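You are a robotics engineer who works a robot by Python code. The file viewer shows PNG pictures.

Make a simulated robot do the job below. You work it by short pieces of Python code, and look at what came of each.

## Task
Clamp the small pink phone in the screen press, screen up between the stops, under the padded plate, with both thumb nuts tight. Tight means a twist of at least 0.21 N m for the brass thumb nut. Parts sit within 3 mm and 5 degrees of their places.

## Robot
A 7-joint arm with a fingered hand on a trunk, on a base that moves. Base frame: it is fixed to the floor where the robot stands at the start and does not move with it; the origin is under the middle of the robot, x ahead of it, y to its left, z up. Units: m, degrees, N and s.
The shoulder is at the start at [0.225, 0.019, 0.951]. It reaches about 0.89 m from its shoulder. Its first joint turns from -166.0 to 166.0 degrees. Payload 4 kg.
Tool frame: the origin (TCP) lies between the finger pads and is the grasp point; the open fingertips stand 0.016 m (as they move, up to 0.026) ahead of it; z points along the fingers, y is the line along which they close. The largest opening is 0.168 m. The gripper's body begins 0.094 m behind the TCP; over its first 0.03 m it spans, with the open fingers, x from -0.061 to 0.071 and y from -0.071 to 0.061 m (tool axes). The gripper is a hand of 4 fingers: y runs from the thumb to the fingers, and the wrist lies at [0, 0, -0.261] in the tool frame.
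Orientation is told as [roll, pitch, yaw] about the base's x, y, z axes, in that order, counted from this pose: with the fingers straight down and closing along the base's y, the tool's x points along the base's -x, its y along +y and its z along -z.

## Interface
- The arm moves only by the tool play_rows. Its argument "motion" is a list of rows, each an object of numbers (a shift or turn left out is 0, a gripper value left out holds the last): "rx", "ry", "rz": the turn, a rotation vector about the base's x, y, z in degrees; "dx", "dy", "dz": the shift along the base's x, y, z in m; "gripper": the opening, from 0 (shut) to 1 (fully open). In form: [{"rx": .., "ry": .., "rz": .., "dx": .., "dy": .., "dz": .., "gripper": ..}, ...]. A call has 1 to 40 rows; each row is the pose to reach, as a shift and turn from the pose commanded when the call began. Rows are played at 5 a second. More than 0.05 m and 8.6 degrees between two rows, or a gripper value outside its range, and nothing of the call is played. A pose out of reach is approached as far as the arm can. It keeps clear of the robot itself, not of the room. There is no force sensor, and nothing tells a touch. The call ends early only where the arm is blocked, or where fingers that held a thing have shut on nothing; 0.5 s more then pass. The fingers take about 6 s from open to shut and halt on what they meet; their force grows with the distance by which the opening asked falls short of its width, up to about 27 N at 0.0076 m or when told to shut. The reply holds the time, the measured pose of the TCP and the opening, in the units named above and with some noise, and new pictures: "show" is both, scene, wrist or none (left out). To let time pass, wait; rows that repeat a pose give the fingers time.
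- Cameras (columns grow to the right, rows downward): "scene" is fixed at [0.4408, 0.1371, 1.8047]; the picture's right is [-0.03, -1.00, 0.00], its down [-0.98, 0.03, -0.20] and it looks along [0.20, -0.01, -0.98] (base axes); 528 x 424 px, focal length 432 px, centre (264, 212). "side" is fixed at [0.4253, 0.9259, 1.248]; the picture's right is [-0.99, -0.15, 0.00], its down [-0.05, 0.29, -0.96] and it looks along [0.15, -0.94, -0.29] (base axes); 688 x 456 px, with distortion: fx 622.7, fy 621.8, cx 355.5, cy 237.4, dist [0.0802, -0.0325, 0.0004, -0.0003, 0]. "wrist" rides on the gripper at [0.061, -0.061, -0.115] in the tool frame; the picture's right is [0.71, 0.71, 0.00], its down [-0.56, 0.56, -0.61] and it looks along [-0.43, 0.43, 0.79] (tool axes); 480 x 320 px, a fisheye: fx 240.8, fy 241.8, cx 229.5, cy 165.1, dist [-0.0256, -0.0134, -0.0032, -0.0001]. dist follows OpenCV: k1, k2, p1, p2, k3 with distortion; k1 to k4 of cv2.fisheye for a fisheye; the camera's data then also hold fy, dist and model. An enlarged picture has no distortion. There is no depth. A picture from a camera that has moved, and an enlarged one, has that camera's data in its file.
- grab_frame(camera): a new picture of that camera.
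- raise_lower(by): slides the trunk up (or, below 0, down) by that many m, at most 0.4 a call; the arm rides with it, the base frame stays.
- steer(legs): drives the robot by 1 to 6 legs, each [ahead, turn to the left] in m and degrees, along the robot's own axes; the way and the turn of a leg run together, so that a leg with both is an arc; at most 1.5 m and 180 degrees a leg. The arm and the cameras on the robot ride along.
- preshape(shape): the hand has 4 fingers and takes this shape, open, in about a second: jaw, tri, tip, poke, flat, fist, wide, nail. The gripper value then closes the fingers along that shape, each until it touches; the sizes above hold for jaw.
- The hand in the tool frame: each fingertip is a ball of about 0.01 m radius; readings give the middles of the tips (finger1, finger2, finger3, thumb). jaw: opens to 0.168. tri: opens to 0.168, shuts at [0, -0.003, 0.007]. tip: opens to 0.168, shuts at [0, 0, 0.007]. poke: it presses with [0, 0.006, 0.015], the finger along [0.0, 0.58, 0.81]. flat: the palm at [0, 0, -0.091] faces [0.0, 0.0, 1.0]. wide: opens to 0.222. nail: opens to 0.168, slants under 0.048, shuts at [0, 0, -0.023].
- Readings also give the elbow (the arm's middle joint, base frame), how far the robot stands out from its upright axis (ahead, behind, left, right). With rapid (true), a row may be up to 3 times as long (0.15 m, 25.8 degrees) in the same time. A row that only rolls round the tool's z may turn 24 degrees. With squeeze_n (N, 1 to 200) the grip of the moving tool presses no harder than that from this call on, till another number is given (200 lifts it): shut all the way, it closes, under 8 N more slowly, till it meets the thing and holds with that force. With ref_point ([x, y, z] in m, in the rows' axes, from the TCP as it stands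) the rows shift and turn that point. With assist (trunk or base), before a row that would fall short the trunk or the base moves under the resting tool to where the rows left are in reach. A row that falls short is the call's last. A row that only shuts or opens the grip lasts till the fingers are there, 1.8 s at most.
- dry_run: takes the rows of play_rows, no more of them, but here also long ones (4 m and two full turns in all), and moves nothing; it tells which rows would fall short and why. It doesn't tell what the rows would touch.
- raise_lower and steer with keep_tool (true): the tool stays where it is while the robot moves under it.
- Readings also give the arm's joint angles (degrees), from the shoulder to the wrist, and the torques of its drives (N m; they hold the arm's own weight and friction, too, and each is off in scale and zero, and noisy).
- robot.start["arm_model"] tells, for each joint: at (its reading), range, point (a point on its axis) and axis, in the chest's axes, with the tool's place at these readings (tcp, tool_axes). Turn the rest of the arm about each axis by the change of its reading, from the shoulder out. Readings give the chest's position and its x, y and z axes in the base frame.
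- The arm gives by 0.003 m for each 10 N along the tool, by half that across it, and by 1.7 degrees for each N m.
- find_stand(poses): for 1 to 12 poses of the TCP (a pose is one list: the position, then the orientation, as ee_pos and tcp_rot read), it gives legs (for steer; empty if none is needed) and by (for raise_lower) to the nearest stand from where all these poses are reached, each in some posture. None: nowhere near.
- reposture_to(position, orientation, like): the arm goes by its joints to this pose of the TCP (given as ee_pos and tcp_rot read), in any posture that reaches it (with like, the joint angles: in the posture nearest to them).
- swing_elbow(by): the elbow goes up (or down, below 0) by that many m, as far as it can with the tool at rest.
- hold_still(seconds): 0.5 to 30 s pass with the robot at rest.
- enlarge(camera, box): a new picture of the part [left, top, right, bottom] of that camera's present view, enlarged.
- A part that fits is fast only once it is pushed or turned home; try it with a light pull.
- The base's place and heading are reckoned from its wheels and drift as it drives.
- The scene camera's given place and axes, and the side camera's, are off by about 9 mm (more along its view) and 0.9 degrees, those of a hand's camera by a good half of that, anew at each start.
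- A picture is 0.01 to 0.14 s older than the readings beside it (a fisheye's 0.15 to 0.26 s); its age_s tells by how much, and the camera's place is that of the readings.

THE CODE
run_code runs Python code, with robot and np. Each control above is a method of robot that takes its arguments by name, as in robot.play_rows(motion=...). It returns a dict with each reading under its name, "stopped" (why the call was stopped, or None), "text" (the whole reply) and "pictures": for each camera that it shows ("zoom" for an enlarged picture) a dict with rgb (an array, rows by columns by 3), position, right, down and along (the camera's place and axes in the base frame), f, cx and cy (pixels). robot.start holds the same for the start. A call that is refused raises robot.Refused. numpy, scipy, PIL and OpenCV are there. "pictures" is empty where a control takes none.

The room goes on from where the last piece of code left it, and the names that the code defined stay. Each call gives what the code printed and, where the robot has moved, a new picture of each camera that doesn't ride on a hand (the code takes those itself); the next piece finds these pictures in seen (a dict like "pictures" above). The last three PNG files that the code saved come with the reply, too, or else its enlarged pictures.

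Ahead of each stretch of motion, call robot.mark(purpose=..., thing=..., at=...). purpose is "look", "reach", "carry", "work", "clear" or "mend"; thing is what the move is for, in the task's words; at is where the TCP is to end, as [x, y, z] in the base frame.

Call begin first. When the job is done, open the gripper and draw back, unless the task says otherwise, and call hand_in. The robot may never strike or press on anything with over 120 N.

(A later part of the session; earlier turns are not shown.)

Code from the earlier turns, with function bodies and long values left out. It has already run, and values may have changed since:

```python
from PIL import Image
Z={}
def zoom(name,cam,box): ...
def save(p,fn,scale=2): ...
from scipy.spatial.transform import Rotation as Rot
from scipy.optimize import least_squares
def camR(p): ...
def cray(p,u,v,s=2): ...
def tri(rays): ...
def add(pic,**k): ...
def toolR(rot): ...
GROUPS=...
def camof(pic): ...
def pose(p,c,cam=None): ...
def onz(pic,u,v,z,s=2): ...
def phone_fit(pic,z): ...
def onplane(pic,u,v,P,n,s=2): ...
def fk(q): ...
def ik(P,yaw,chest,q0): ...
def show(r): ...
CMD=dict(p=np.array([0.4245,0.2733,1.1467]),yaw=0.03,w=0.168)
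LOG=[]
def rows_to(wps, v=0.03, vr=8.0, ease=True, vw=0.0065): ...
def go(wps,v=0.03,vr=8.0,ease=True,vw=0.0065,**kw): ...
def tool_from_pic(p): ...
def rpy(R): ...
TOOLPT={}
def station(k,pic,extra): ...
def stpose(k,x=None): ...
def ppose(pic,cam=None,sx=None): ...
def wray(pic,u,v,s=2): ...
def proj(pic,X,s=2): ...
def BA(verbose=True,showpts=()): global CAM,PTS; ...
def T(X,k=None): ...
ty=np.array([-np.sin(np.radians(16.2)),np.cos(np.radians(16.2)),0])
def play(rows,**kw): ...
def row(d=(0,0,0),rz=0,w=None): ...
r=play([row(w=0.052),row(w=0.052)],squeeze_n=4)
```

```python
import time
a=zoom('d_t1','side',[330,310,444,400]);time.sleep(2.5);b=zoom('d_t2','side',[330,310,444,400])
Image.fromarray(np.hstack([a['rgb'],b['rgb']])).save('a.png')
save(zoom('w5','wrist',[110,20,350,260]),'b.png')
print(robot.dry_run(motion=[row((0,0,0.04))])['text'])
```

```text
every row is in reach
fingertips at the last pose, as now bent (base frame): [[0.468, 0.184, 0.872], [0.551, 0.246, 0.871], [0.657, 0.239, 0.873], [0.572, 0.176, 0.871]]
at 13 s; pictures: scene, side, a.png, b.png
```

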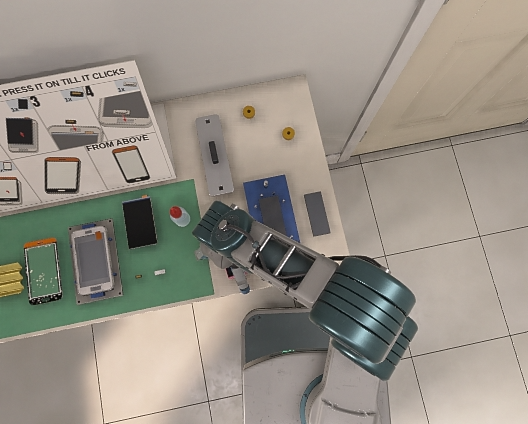

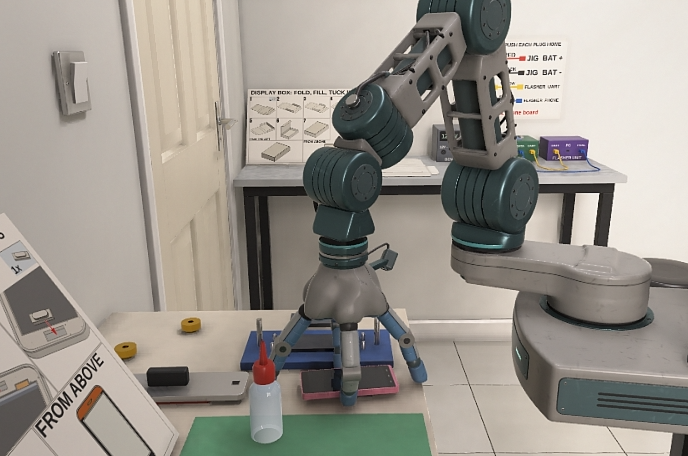

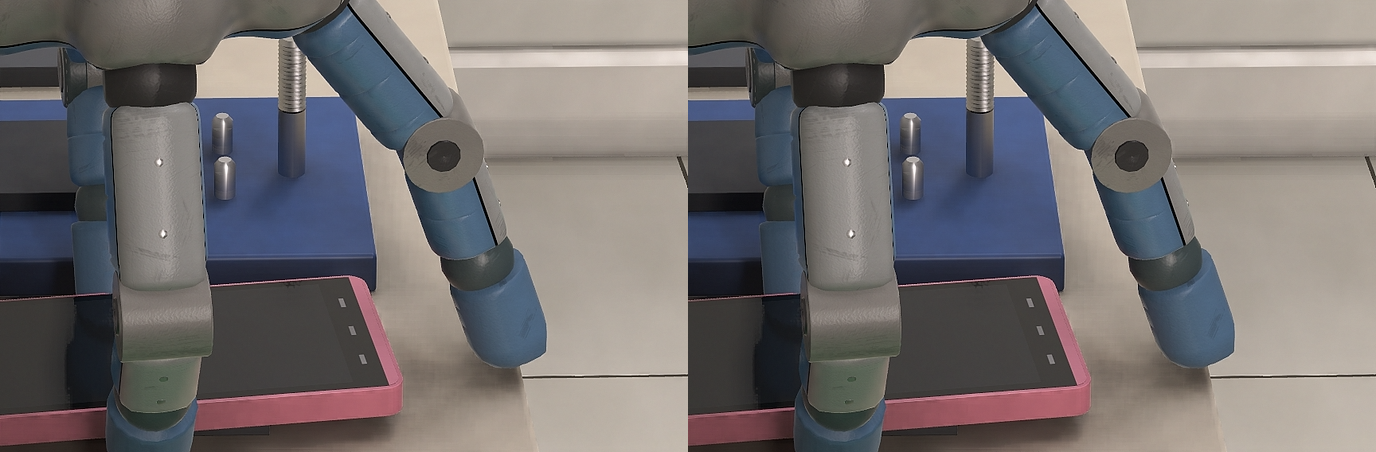

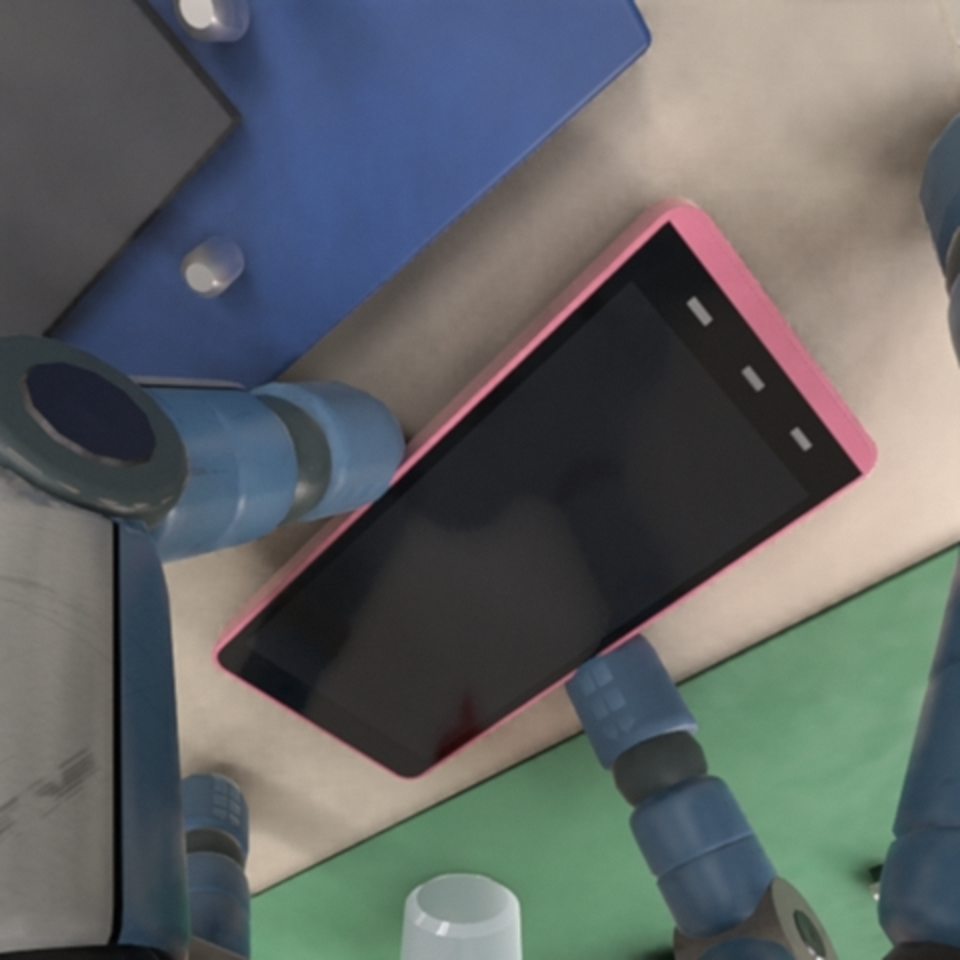

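```python
station(5,'w5',[(r['ee_pos'],r['tcp_rot']),(LOG[-2][1]['ee_pos'],LOG[-2][1]['tcp_rot'])])
add('w5',E=(199,278),bedNL=(239,118),baseNL=(652,39))
BA(showpts=['k2','postF','postN','bedNL','baseNL','matF'])
zt=PTS['k1'][2];f=phone_fit('s_phone',zt);print(f)
def Rz(a): return Rot.from_euler('z',a,degrees=True).as_matrix()
pc0=np.r_[np.array(f[:2])/1000,zt]
# phone model from w3 (unmoved)
PH={n:Rz(-f[4])@(onz('w3',*uv,zt)-pc0) for n,uv in dict(k3=(680,287),k2=(735,357),k1=(784,420),cNR=(649,194),cNL=(846,457),cFR=(195,638),cFL=(392,765)).items()}
print(PH)
def fit_rigid(model,obs,x0,flat=None):
    def fn(x):
        R=Rot.from_euler('xyz',x[3:],degrees=True).as_matrix()
        o=[(proj(p,x[:3]+R@model[n])-uv) for p,n,uv in obs]
        return np.r_[np.ravel(o),([] if flat is None else [(x[2]-flat)*1e5,x[3]*100,x[4]*100])]
    s=least_squares(fn,x0,x_scale=[.001]*3+[1]*3);return s.x,np.sqrt(np.mean(s.fun**2))
ob=[('w5',n,uv) for n,uv in dict(k3=(699,311),k2=(753,378),k1=(801,439),cNR=(668,222),cNL=(862,474),cFR=(219,657),cFL=(409,776)).items()]
x,e=fit_rigid(PH,ob,np.r_[pc0,0,0,f[4]],flat=zt);print(x,e,T(x[:3]))
d=x[:3]-stpose(5)[0];d[2]=0;dy=x[5]+14-16.2;print(d,dy)
robot.mark(purpose='mend',thing='small pink phone',at=list(CMD['p']+d))
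r=play([row(0.001*ty,w=0.066),row(0.001*ty+d*.15,dy*.15),row(0.001*ty+d*.6,dy*.6),row(0.001*ty+d,dy)],squeeze_n=200)
```

```text
cost 47.52791707646585 196
[[-7.73  0.    3.17 -0.08  0.16  0.37]
 [-8.93 -1.6   8.04 -0.09 -0.08  0.29]
 [-2.75 -1.4   6.97  0.37 -0.25 -0.33]]
st 0 [ 0.87 -0.57 -0.03] [ 0.01  0.01 -0.07]
st 1 [-0.25 -0.24 -0.17] [-0.02 -0.01 -0.01]
st 2 [-0.91  0.46 -0.17] [-0.    0.02 -0.01]
st 3 [0.14 0.47 0.01] [-0.    0.    0.01]
st 4 [ 0.44 -0.27  0.22] [-0.01  0.    0.01]
st 5 [ 0.4  -0.23  0.16] [-0.    0.    0.01]
res ('d_pressR', 'bedNL', 743, 414) [1.8259 0.92  ]
res ('d_hand0', 't0f2', 1114, 755) [-1.6818  0.5876]
res ('s_hand0', 't0f3', 606, 138) [-0.4177  2.1479]
res ('w0tips', 't0th', 170, 330) [ 1.7636 -0.3378]
res ('w0tips', 't0f1', 765, 333) [-2.4596  0.1409]
res ('w1', 'baseNL', 293, 296) [-1.7388  0.1954]
res ('s_hand1', 't1f3', 606, 162) [-0.5538 -1.4098]
res ('d_hand2', 't2f2', 657, 572) [ 0.7435 -1.5487]
k2 [0.5073 0.194  0.8321] [0.0004 0.0005 0.0007]
postF [0.6999 0.13   0.8712] [0.0007 0.0008 0.0007]
postN [0.5329 0.1018 0.8712] [0.0006 0.0006 0.0007]
bedNL [0.5544 0.1291 0.8347] [0.0005 0.0005 0.0008]
baseNL [0.5045 0.1474 0.8285] [0.0005 0.0005 0.0008]
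matF [0.7277 0.2989 0.8184] [0.0008 0.0008 0.0008]
(557.9575805664062, 208.56861877441406, 123.06124877929688, 58.531620025634766, 16.00920295715332)
{'k3': array([-0.0527, -0.0147,  0.    ]), 'k2': array([-0.0528, -0.0001,  0.    ]), 'k1': array([-0.0528,  0.0146,  0.    ]), 'cNR': array([-0.0568, -0.0278,  0.    ]), 'cNL': array([-0.0568,  0.0279,  0.    ]), 'cFR': array([ 0.0582, -0.0277,  0.    ]), 'cFL': array([0.059 , 0.0268, 0.    ])}
[ 0.5567  0.2098  0.8321 -0.0007  0.0014 16.7137] 1.4918014649086904 [0.0041 0.     0.0039]
[-0.0039 -0.0011  0.    ] 14.51366004076245
{'stopped': None, 'time_s': 14.3, 'ee_pos': [0.557, 0.2092, 0.8372], 'tcp_rot': [-0.1, 0.1, 30.7], 'width': 0.0659, 'fingertips': [[0.1049, 0.0003, 0.0023], [0.0005, 0.0411, 0.006], [-0.1056, -0.0001, 0.0004], [-0.0006, -0.0411, 0.0058]], 'joint angles': [15.7, -70.2, 11.8, 124.4, 0.1, 43.9, -66.1], 'joint torques': [-0.28, 0.42, -9.94, -4.84, -0.02, 0.2, 0.03], 'chest position': [0.1559, 0.0004, 1.0304], 'robot x, y, heading': [0.1557, -0.0014, -0.2]}
meas-cmd mm [ 0.5 -1.4  0.2]
at 14 s; pictures: scene, side
```

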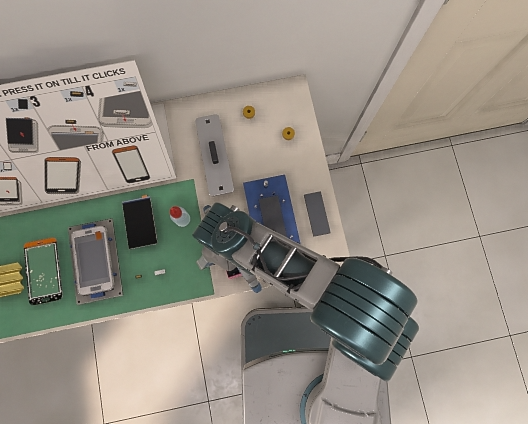

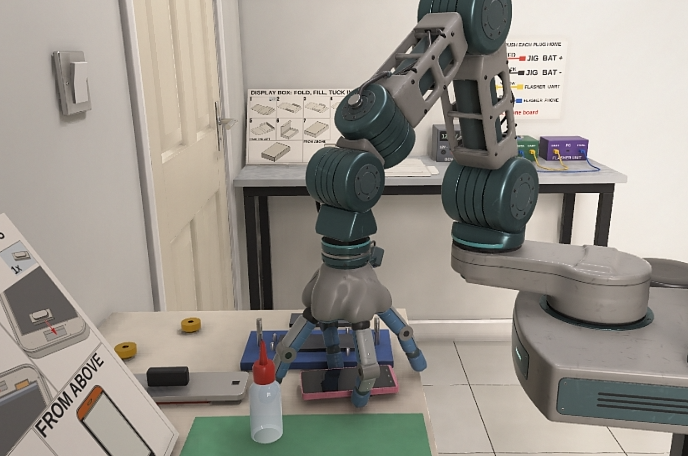

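```python
r=play([row(-0.0005*ty,w=0.060),row(-0.0005*ty,w=0.054)],squeeze_n=10)
save(zoom('w6','wrist',[110,20,350,260]),'a.png')
save(zoom('d_hand6','side',[260,290,440,410]),'b.png')
```

```text
{'stopped': None, 'time_s': 15.4, 'ee_pos': [0.5571, 0.2092, 0.8371], 'tcp_rot': [-0.1, 0.1, 30.6], 'width': 0.0595, 'fingertips': [[0.1058, -0.0002, 0.002], [0.0001, 0.0374, 0.0059], [-0.1047, 0.0004, 0.002], [-0.0002, -0.037, 0.0059]], 'joint angles': [15.7, -70.2, 11.9, 124.4, 0.1, 43.9, -66.0], 'joint torques': [-0.49, 0.29, -10.09, -4.87, -0.03, 0.12, 0.02], 'chest position': [0.156, 0.0004, 1.0304], 'robot x, y, heading': [0.1557, -0.0014, -0.2]}
meas-cmd mm [ 0.5 -0.9  0.1]
at 15 s; pictures: scene, side, a.png, b.png
```

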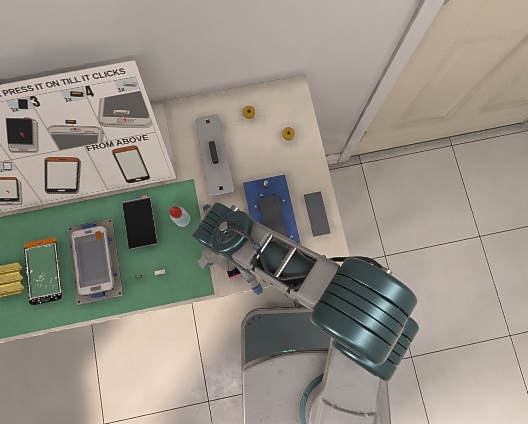

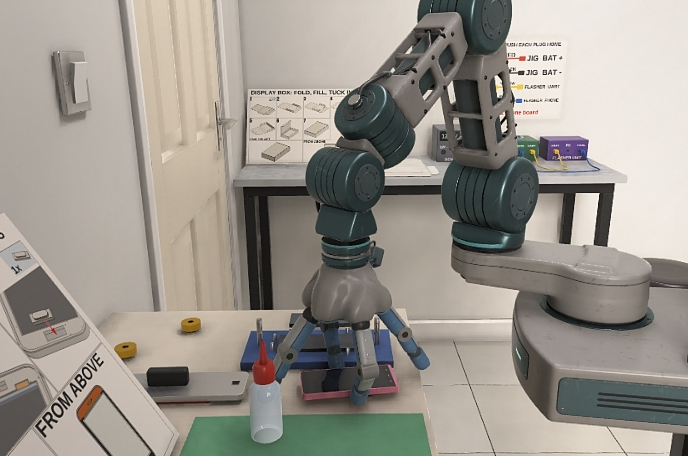

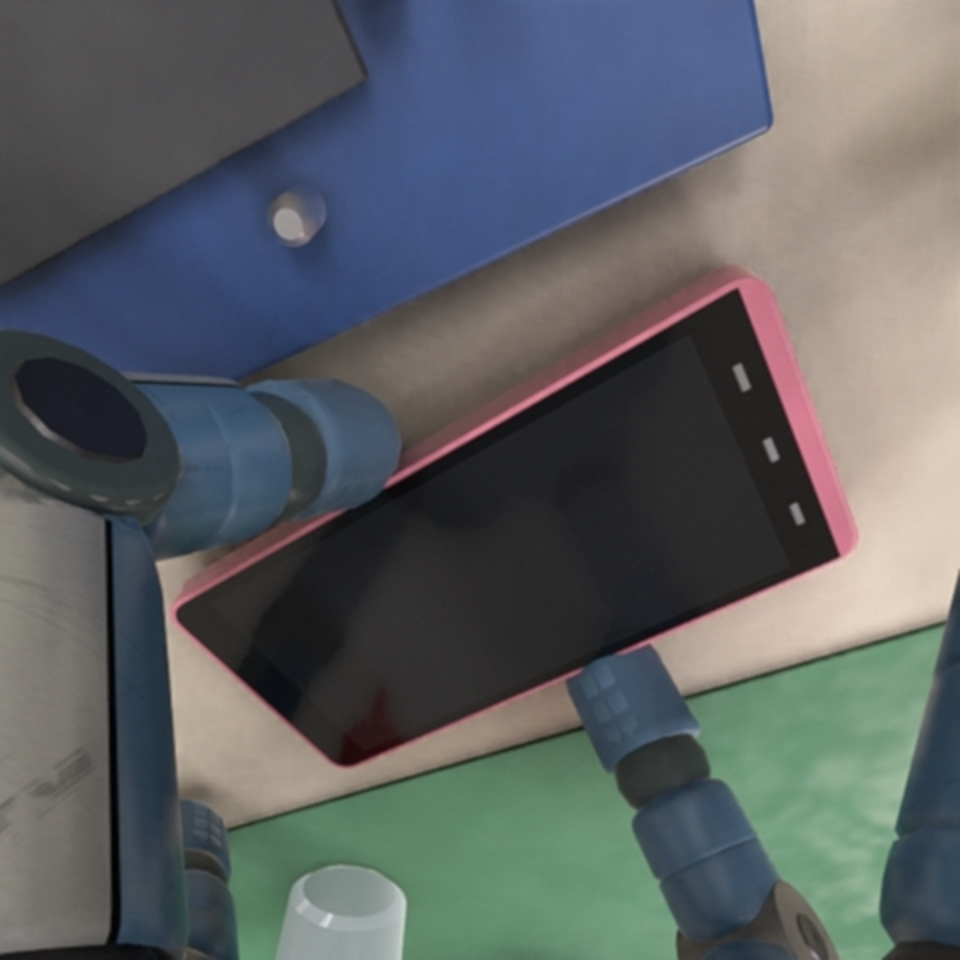

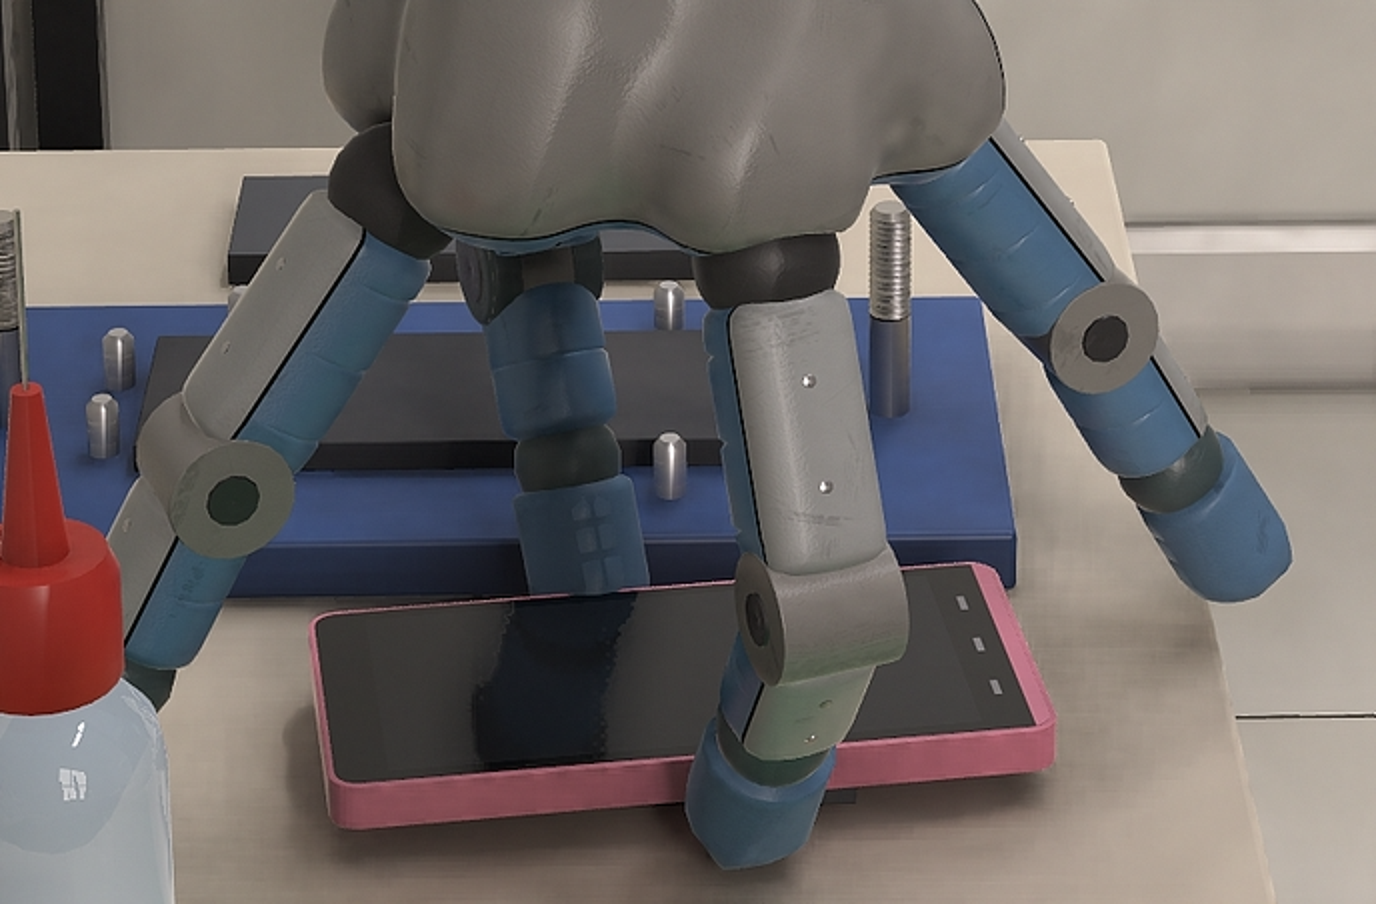

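```python
station(6,'w6',[(r['ee_pos'],r['tcp_rot']),(LOG[-2][1]['ee_pos'],LOG[-2][1]['tcp_rot'])])
add('w6',E=(287,224),bedNL=(367,76),baseNL=(773,124))
BA(False);zt=PTS['k1'][2]
ob=[('w6',n,uv) for n,uv in dict(k3=(741,377),k2=(770,450),k1=(797,514),cNR=(739,288),cNL=(840,556),cFR=(178,611),cFL=(345,764)).items()]
x,e=fit_rigid(PH,ob,np.r_[pc0,0,0,16],flat=zt);print(x,e,T(x[:3]))
PC=np.mean([PTS[k] for k in 'ABCDEFGH'],0);PY=np.degrees(np.arctan2(*(PTS['postF']-PTS['postN'])[1::-1]));print(PC,PY)
d=PC-x[:3];d[2]=0;p=CMD['p'].copy();yw=CMD['yaw']+PY-x[5]
robot.mark(purpose='carry',thing='small pink phone',at=list(p+d+[0,0,0.0113]))
r=go([(p+[0,0,0.035],None,None),(p+0.12*d+[0,0,0.056],None,None),(p+0.4*d+[0,0,0.063],CMD['yaw']*.5+yw*.5,None),(p+0.9*d+[0,0,0.06],yw,None),(p+d+[0,0,0.054],yw,None)],v=0.016)
save(zoom('w7','wrist',[110,20,350,260]),'a.png')
save(zoom('d_hand7','side',[225,260,425,390]),'b.png')
```

```text
[ 0.5561  0.21    0.8323 -0.0005 -0.     17.5102] 0.7397064236519796 [0.0009 0.0008 0.0048]
[0.616  0.1159 0.8403] 9.602166864569789
{'stopped': None, 'time_s': 18.3, 'ee_pos': [0.6182, 0.1161, 0.8892], 'tcp_rot': [-0.3, -0.1, 22.8], 'width': 0.0595, 'fingertips': [[0.0983, 0.0, 0.0056], [0.0001, 0.0374, 0.0059], [-0.0968, -0.0005, 0.0051], [-0.0002, -0.037, 0.0059]], 'joint angles': [25.1, -62.0, 4.9, 120.7, 0.5, 54.3, -76.3], 'joint torques': [-0.47, 0.24, -9.86, -5.58, 0.14, 0.04, 0.04], 'chest position': [0.156, 0.0004, 1.0304], 'robot x, y, heading': [0.1557, -0.0014, -0.2]}
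meas-cmd mm [ 1.7  0.1 -1.8]
at 18 s; pictures: scene, side, a.png, b.png
```

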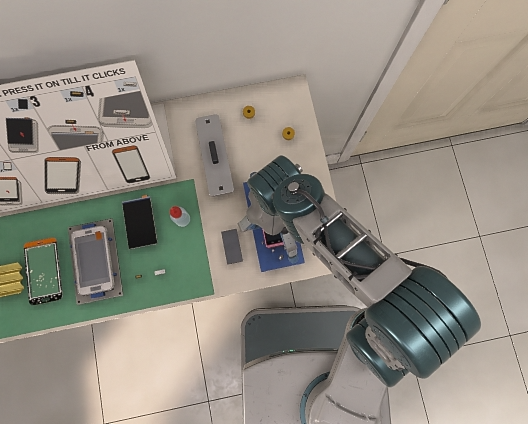

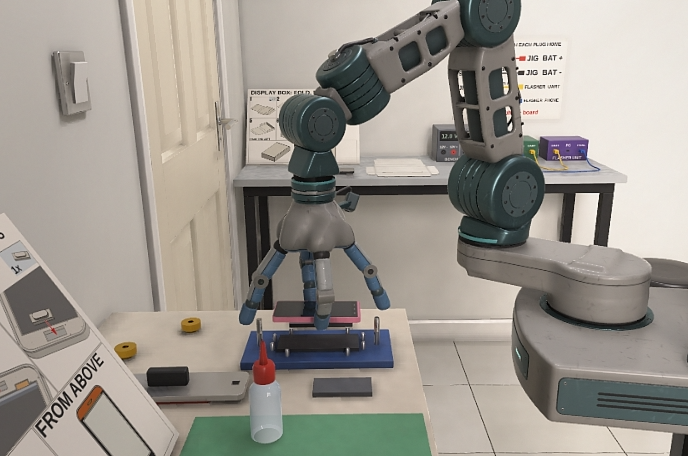

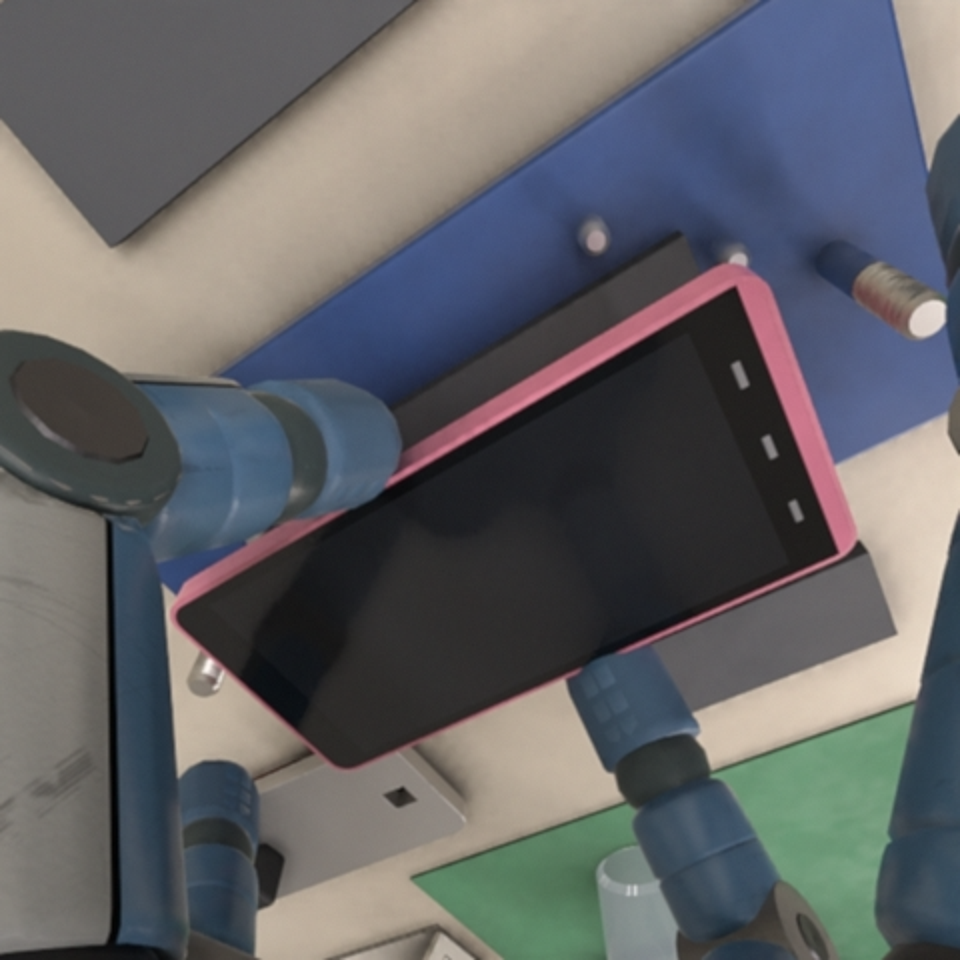

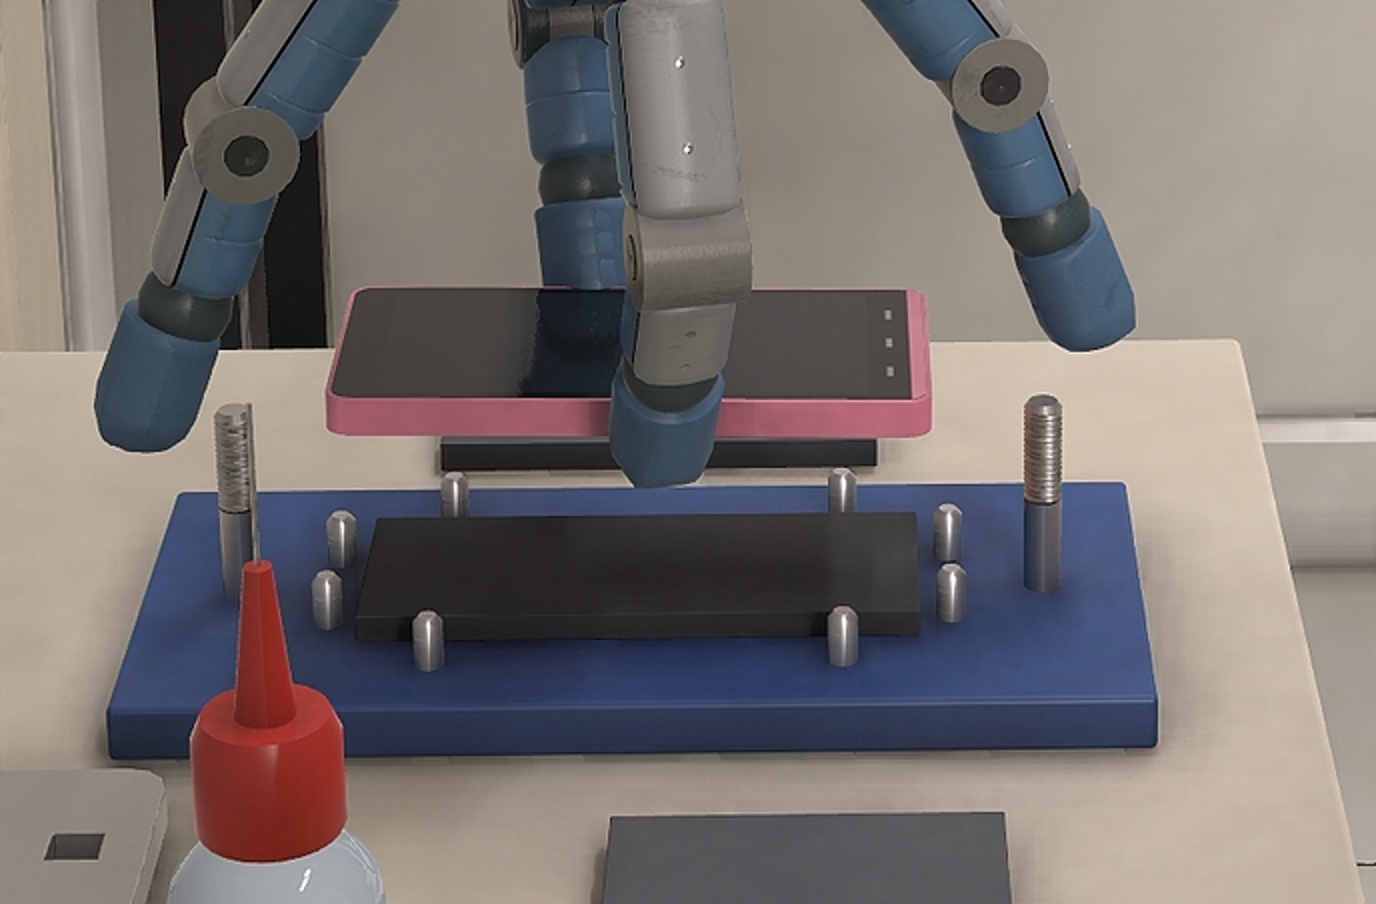

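```python
station(7,'w7',[(r['ee_pos'],r['tcp_rot'])])
add('w7',F=(596,241),postN=(927,318),bedNR=(682,231),padFL=(114,246),matF=(411,878),boardC=(438,931))
BA(showpts=['postN','postF','bedNL'])
ob=[('w7',n,uv) for n,uv in dict(k3=(740,374),k2=(769,446),k1=(796,511),cNR=(737,286),cNL=(839,553),cFR=(176,613),cFL=(345,767)).items()]+[('d_hand7',n,uv) for n,uv in dict(k3=(888,315),k2=(889,343),k1=(890,372)).items()]
x,e=fit_rigid(PH,ob,np.r_[PC+[0,0,.045],0,0,10]);print(x,e,T(x[:3]),rpy(stpose(7)[1]),stpose(7)[0]-CMD['p'])
PC=np.mean([PTS[k] for k in 'ABCDEFGH'],0);PY=np.degrees(np.arctan2(*(PTS['postF']-PTS['postN'])[1::-1]));print(PC,PY)
d=PC+[0,0,0.0087+0.003]-x[:3];print(d)
assert np.linalg.norm(d[:2])<0.004
r=go([(CMD['p']+d*[1,1,.4],CMD['yaw']+PY-x[5],None),(CMD['p']+d,None,None)],v=0.01)
save(zoom('w8','wrist',[110,20,350,260]),'a.png')
save(zoom('d_hand8','side',[245,285,395,385]),'b.png')
```

```text
cost 53.69105188995993 214
[[-7.56 -0.41  2.48 -0.09  0.16  0.33]
 [-8.6  -1.8   7.49 -0.12 -0.12  0.26]
 [-2.91 -1.4   6.84  0.39 -0.21 -0.37]]
st 0 [ 0.77 -0.74 -0.02] [ 0.01  0.01 -0.08]
st 1 [-0.24 -0.27 -0.15] [-0.02 -0.01 -0.02]
st 2 [-0.87  0.37 -0.29] [-0.01  0.02 -0.01]
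st 3 [ 0.16  0.39 -0.13] [-0.   -0.    0.01]
st 4 [ 0.38 -0.35  0.21] [-0.01  0.    0.01]
st 5 [ 0.34 -0.31  0.15] [-0.    0.    0.01]
st 6 [ 0.38  0.1  -0.12] [ 0. -0.  0.]
st 7 [-0.49  0.25  0.43] [-0.    0.01  0.02]
res ('d_pressR', 'bedNL', 743, 414) [1.7721 1.1102]
res ('d_hand0', 't0f2', 1114, 755) [-1.7941  0.6501]
res ('s_hand0', 't0f3', 606, 138) [-0.389   2.1736]
res ('w0tips', 't0th', 170, 330) [ 1.9267 -0.301 ]
res ('w0tips', 't0f1', 765, 333) [-2.4695  0.2973]
res ('w1', 'baseNL', 293, 296) [-1.6662  0.025 ]
res ('d_hand2', 't2f2', 657, 572) [ 0.7898 -1.7557]
postN [0.5331 0.1016 0.8708] [0.0005 0.0006 0.0007]
postF [0.7002 0.1299 0.8708] [0.0006 0.0007 0.0007]
bedNL [0.5546 0.1288 0.8342] [0.0005 0.0005 0.0007]
[ 0.6164  0.1166  0.8857 -0.3057 -1.1491  9.8128] 0.7132188134912171 [0.001  0.0007 0.0048] [-0.3057 -0.1222 22.8445] [ 0.0011  0.0004 -0.0005]
[0.6164 0.1158 0.8397] 9.63429905099602
[ 0.     -0.0008 -0.0344]
{'stopped': None, 'time_s': 20.0, 'ee_pos': [0.6176, 0.1154, 0.8555], 'tcp_rot': [0.1, -0.4, 22.4], 'width': 0.0595, 'fingertips': [[0.0983, 0.0, 0.0056], [0.0001, 0.0374, 0.0059], [-0.0968, -0.0005, 0.0051], [-0.0002, -0.037, 0.0059]], 'joint angles': [25.5, -61.9, 9.0, 123.8, -0.1, 46.9, -75.8], 'joint torques': [-1.27, 0.79, -9.7, -5.51, 0.1, 0.2, 0.02], 'chest position': [0.156, 0.0003, 1.0304], 'robot x, y, heading': [0.1557, -0.0014, -0.2]}
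meas-cmd mm [ 1.1  0.2 -1.1]
at 20 s; pictures: scene, side, a.png, b.png
```

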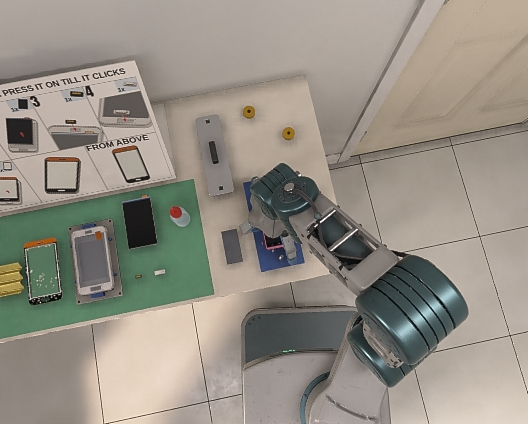

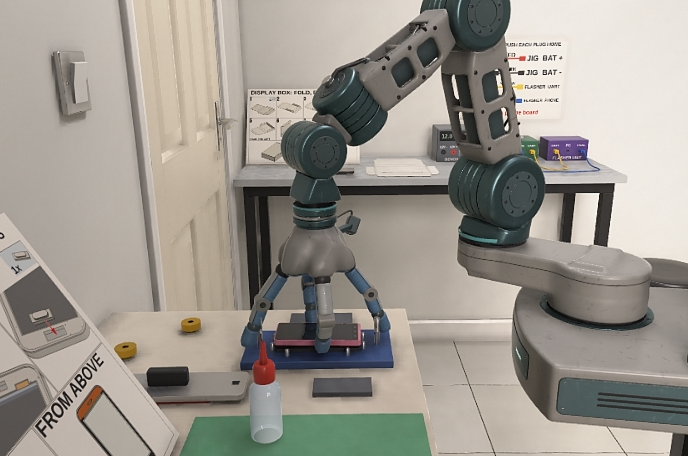

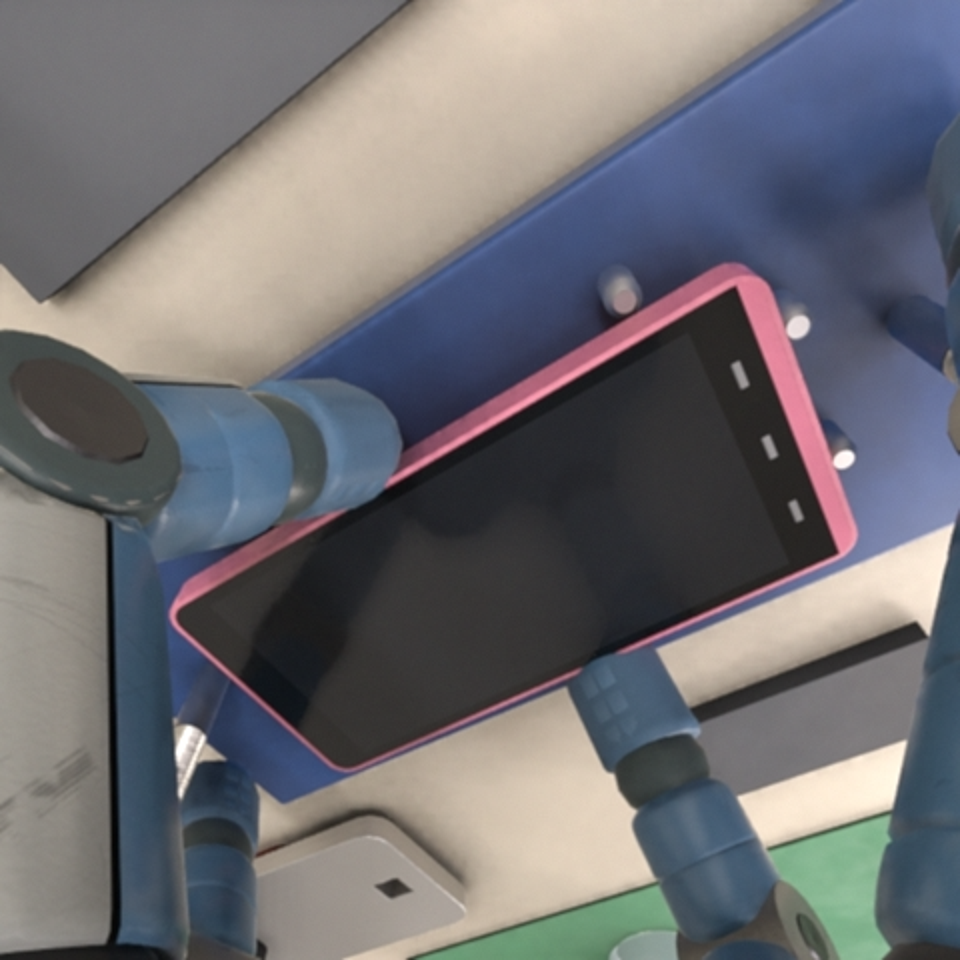

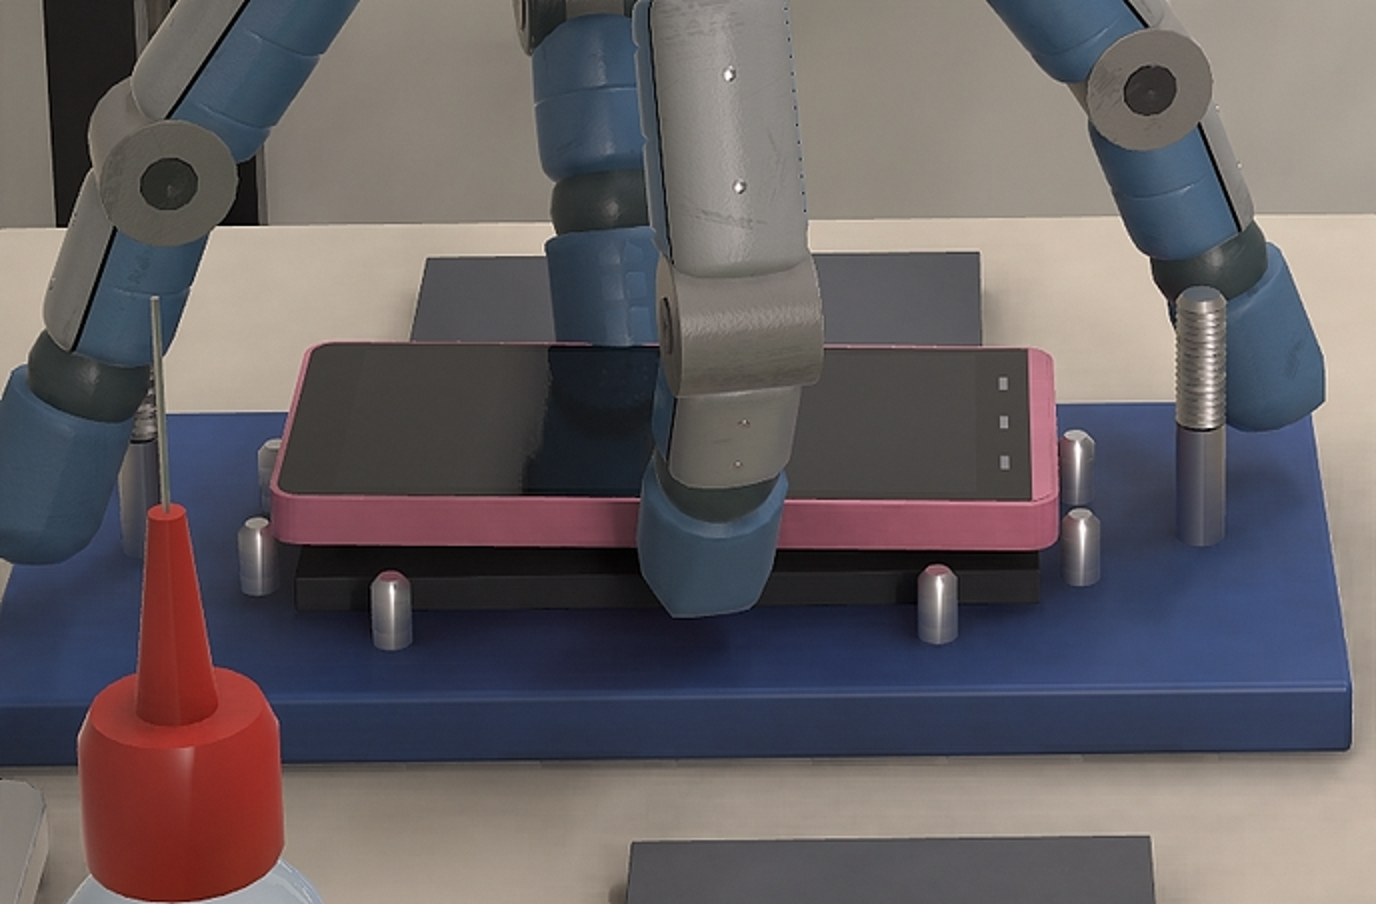

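```python
station(8,'w8',[(r['ee_pos'],r['tcp_rot'])])
add('w8',F=(624,302),H=(798,326),G=(844,458),padFL=(42,302),baseFL=(284,804))
BA(False)
ob=[('w8',n,uv) for n,uv in dict(k3=(740,374),k2=(769,446),k1=(796,511),cNR=(737,286),cNL=(839,553),cFR=(175,613),cFL=(345,768)).items()]+[('d_hand8',n,uv) for n,uv in dict(k3=(1003,383),k2=(1004,422),k1=(1005,462)).items()]
x,e=fit_rigid(PH,ob,np.r_[PC+[0,0,.012],0,0,10]);print(x,e,T(x[:3]),stpose(8)[0]-CMD['p'])
PC=np.mean([PTS[k] for k in 'ABCDEFGH'],0);PY=np.degrees(np.arctan2(*(PTS['postF']-PTS['postN'])[1::-1]));print(PC,PY)
d=np.r_[PC[:2],PTS['bedNL'][2]+0.0087]-x[:3];print(d)
assert np.linalg.norm(d[:2])<0.002
r=go([(CMD['p']+d*[1,1,.2],CMD['yaw']+PY-x[5],None),(CMD['p']+d,None,None)],v=0.003)
save(zoom('w9','wrist',[110,20,350,260]),'a.png')
save(zoom('d_hand9','side',[245,285,395,385]),'b.png')
```

```text
[ 0.6161  0.1148  0.8503  0.3307 -1.6544  9.2545] 0.6255509190335569 [0.0012 0.0009 0.0049] [ 0.0009 -0.0008 -0.0014]
[0.6162 0.116  0.8399] 9.635312691847531
[ 0.0001  0.0012 -0.0072]
{'stopped': None, 'time_s': 21.2, 'ee_pos': [0.6169, 0.117, 0.8497], 'tcp_rot': [0.0, -0.3, 23.1], 'width': 0.0595, 'fingertips': [[0.0983, 0.0, 0.0056], [0.0001, 0.0374, 0.0059], [-0.0968, -0.0005, 0.0051], [-0.0002, -0.037, 0.0059]], 'joint angles': [25.3, -62.0, 10.0, 124.0, 0.1, 45.9, -76.4], 'joint torques': [-0.8, 0.54, -10.16, -5.33, 0.14, 0.17, 0.03], 'chest position': [0.156, 0.0004, 1.0305], 'robot x, y, heading': [0.1557, -0.0014, -0.2]}
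meas-cmd mm [0.3 0.6 0.3]
at 21 s; pictures: scene, side, a.png, b.png
```

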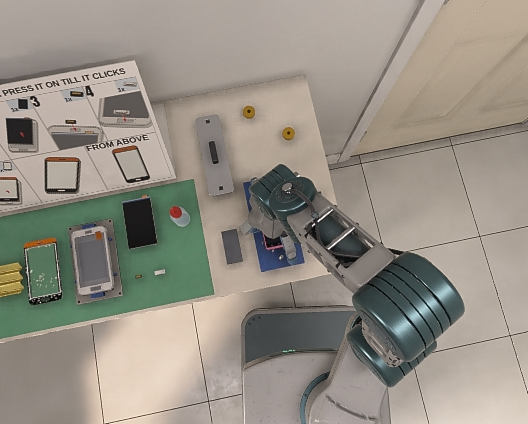

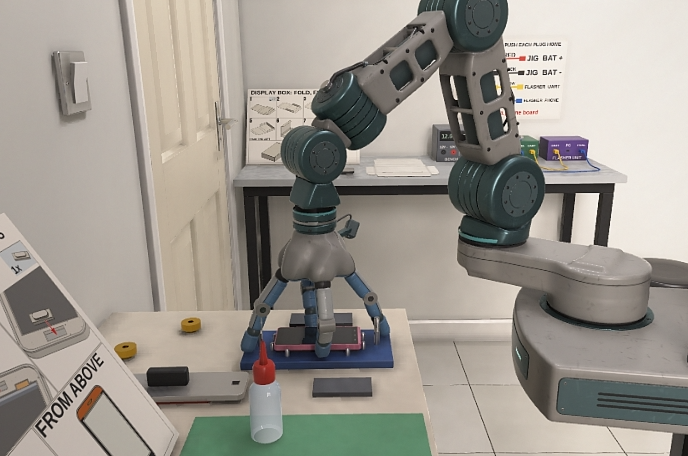

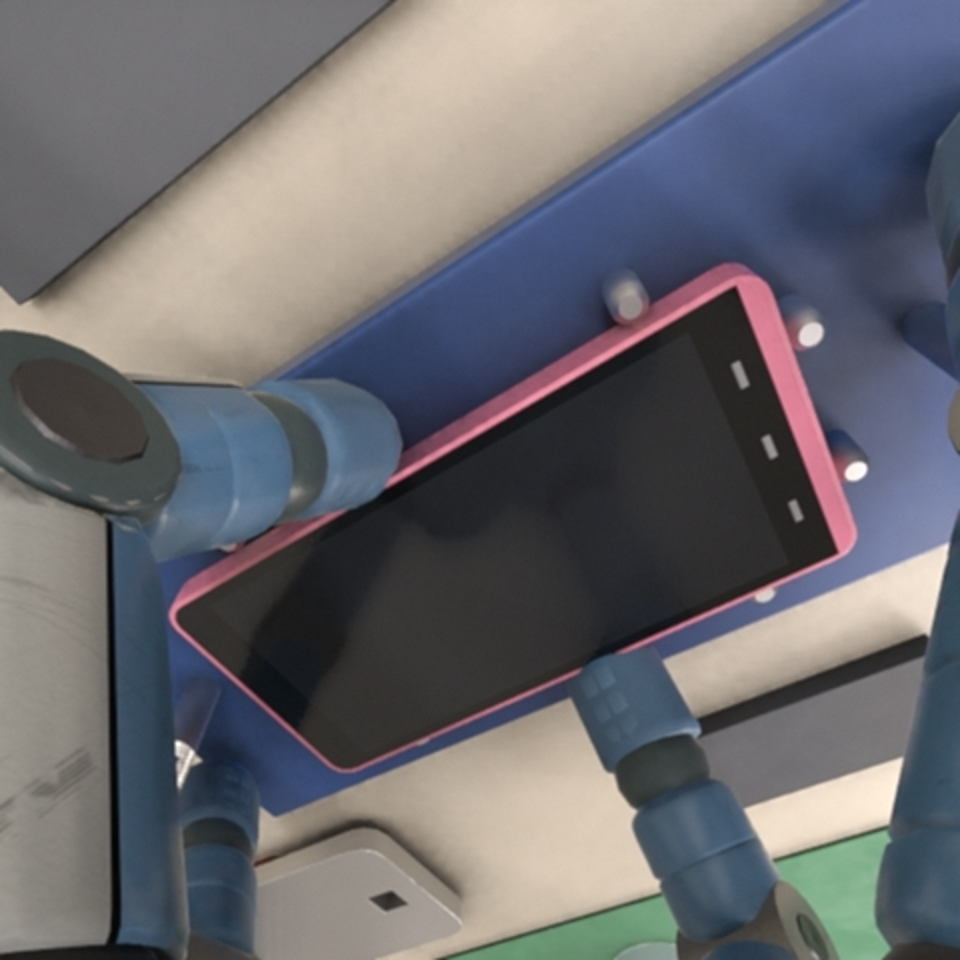

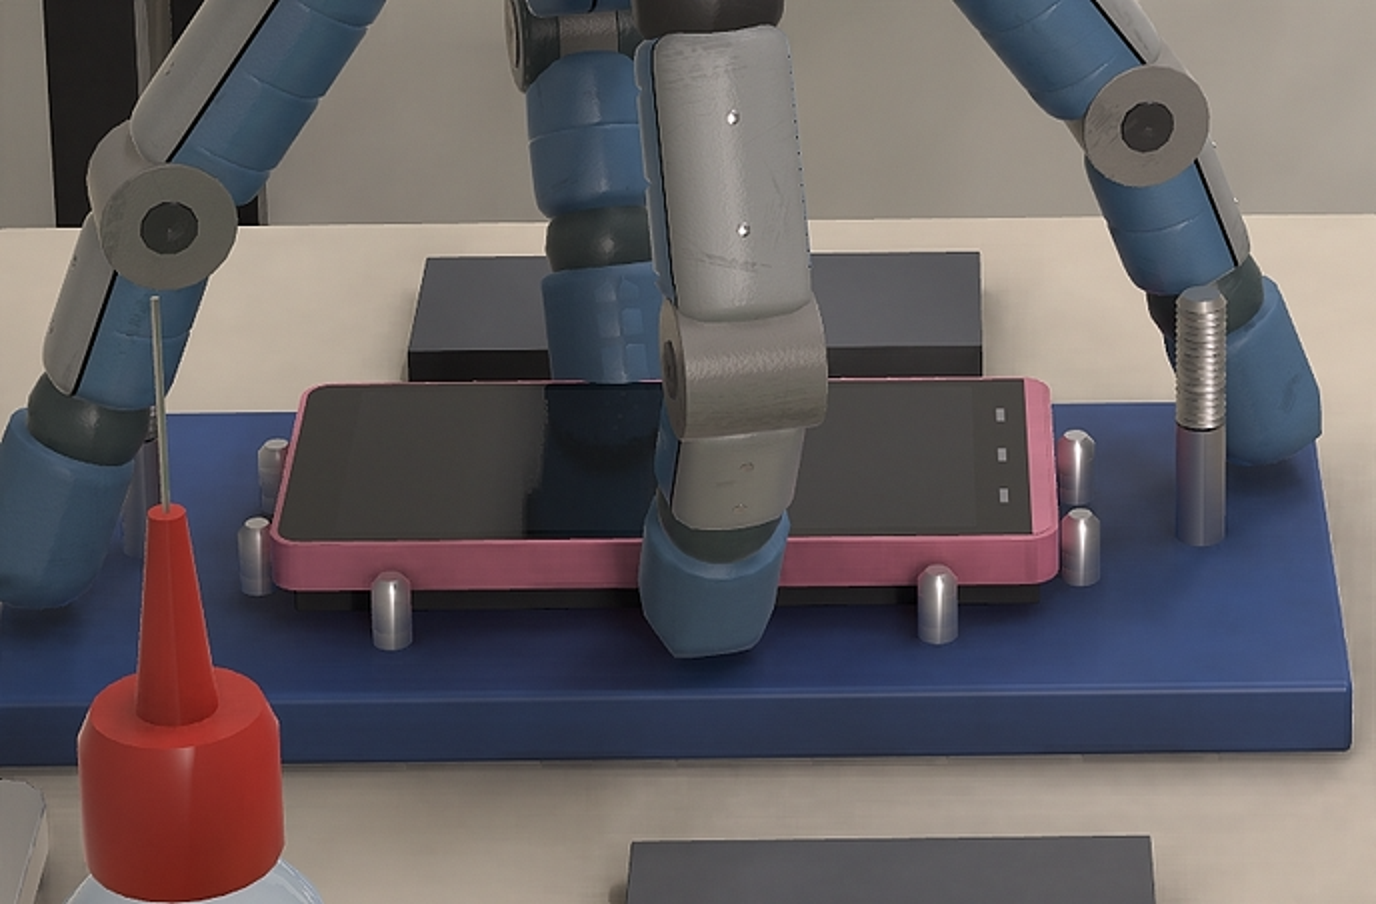

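```python
p=CMD['p'].copy()
robot.mark(purpose='clear',thing='small pink phone',at=[p[0]+0.01,p[1]+0.008,0.915])
rows=[row((0,0,-0.001)),row((0,0,-0.001),w=0.069),row((0,0,0.004)),row((0,0,0.016)),row((0,0,0.034)),row((0,0,0.05)),row((0.005,0.004,0.061),-2),row((0.01,0.008,0.066),-4)]
r=play(rows,squeeze_n=200)
r=robot.preshape(shape='jaw');show(r);CMD['w']=0.168
Z['d_full']=robot.start['pictures']['side']
bt=tri([wray('s_full',135,61,1),wray('d_full',3,213,1)]);print('board top',bt,PTS['boardC'],PTS['needle'])
zp=PTS['hFL'][2]
hf=np.mean([onz('s_plate',*uv,zp) for uv in[(387,95),(427,87),(433,125),(394,132)]],0); hn=np.mean([PTS[k] for k in GROUPS['hole']],0)
plc=(hf+hn)/2; ax=(hf-hn)/np.linalg.norm(hf-hn); nn=np.cross([0,0,1],ax);ply=np.degrees(np.arctan2(ax[1],ax[0]))
print(plc,ply,(bt[0]-plc)@nn,(PTS['boardC']-plc)@nn)
for uv in[(360,290)]: print('handle top',onplane('d_plate',*uv,plc,nn))
zh=onplane('d_plate',360,290,plc,nn)[2]
for uv in[(421,320),(476,312),(455,493),(509,484),(447,302),(483,493)]: print((Rz(-ply)@(onz('s_plate',*uv,zh-0.002)-plc)*1000).round(1))
save(zoom('w10','wrist',[110,20,350,260]),'a.png')
save(zoom('d_hand10','side',[245,285,395,385]),'b.png')
```

```text
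{'stopped': None, 'time_s': 23.9, 'ee_pos': [0.626, 0.1224, 0.9149], 'tcp_rot': [0.2, 0.0, 18.7], 'width': 0.0705, 'fingertips': [[0.1233, -0.0002, -0.0134], [0.0005, 0.0439, 0.0057], [-0.1242, 0.0, -0.0138], [0.0004, -0.0439, 0.0059]], 'joint angles': [23.2, -59.1, 4.1, 116.5, -0.4, 59.4, -72.5], 'joint torques': [-0.58, 0.46, -8.95, -6.0, -0.09, 0.18, 0.06], 'chest position': [0.156, 0.0003, 1.0304], 'robot x, y, heading': [0.1557, -0.0014, -0.2]}
meas-cmd mm [-0.6 -2.  -0.5]
{'stopped': None, 'time_s': 24.8, 'ee_pos': [0.6262, 0.1228, 0.915], 'tcp_rot': [0.3, 0.0, 18.9], 'width': 0.1659, 'fingertips': [[0.0944, -0.0006, 0.0061], [0.0003, 0.0928, 0.0069], [-0.094, 0.0003, 0.0061], [-0.0001, -0.0926, 0.006]], 'joint angles': [23.2, -59.1, 4.1, 116.4, -0.4, 59.4, -72.5], 'joint torques': [-0.3, 0.39, -9.34, -5.79, 0.04, 0.15, 0.04], 'chest position': [0.1559, 0.0004, 1.0304], 'robot x, y, heading': [0.1557, -0.0014, -0.2]}
board top (array([0.8784, 0.3646, 1.0831]), [np.float64(0.0007816184417069765), np.float64(0.0007816184417069232)]) [0.7303 0.3392 0.8221] [0.6317 0.3243 0.9649]
[0.7835 0.249  0.8286] 9.949177999975754 0.09745382330835942 0.09799174490062974
handle top [0.7832 0.249  0.8504]
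[21.8  6.4 19.7]
[21.  -7.  19.7]
[-23.    6.4  19.7]
[-23.4  -6.7  19.7]
[25.  -0.6 19.7]
[-24.4  -0.2  19.7]
at 25 s; pictures: scene, side, a.png, b.png
```

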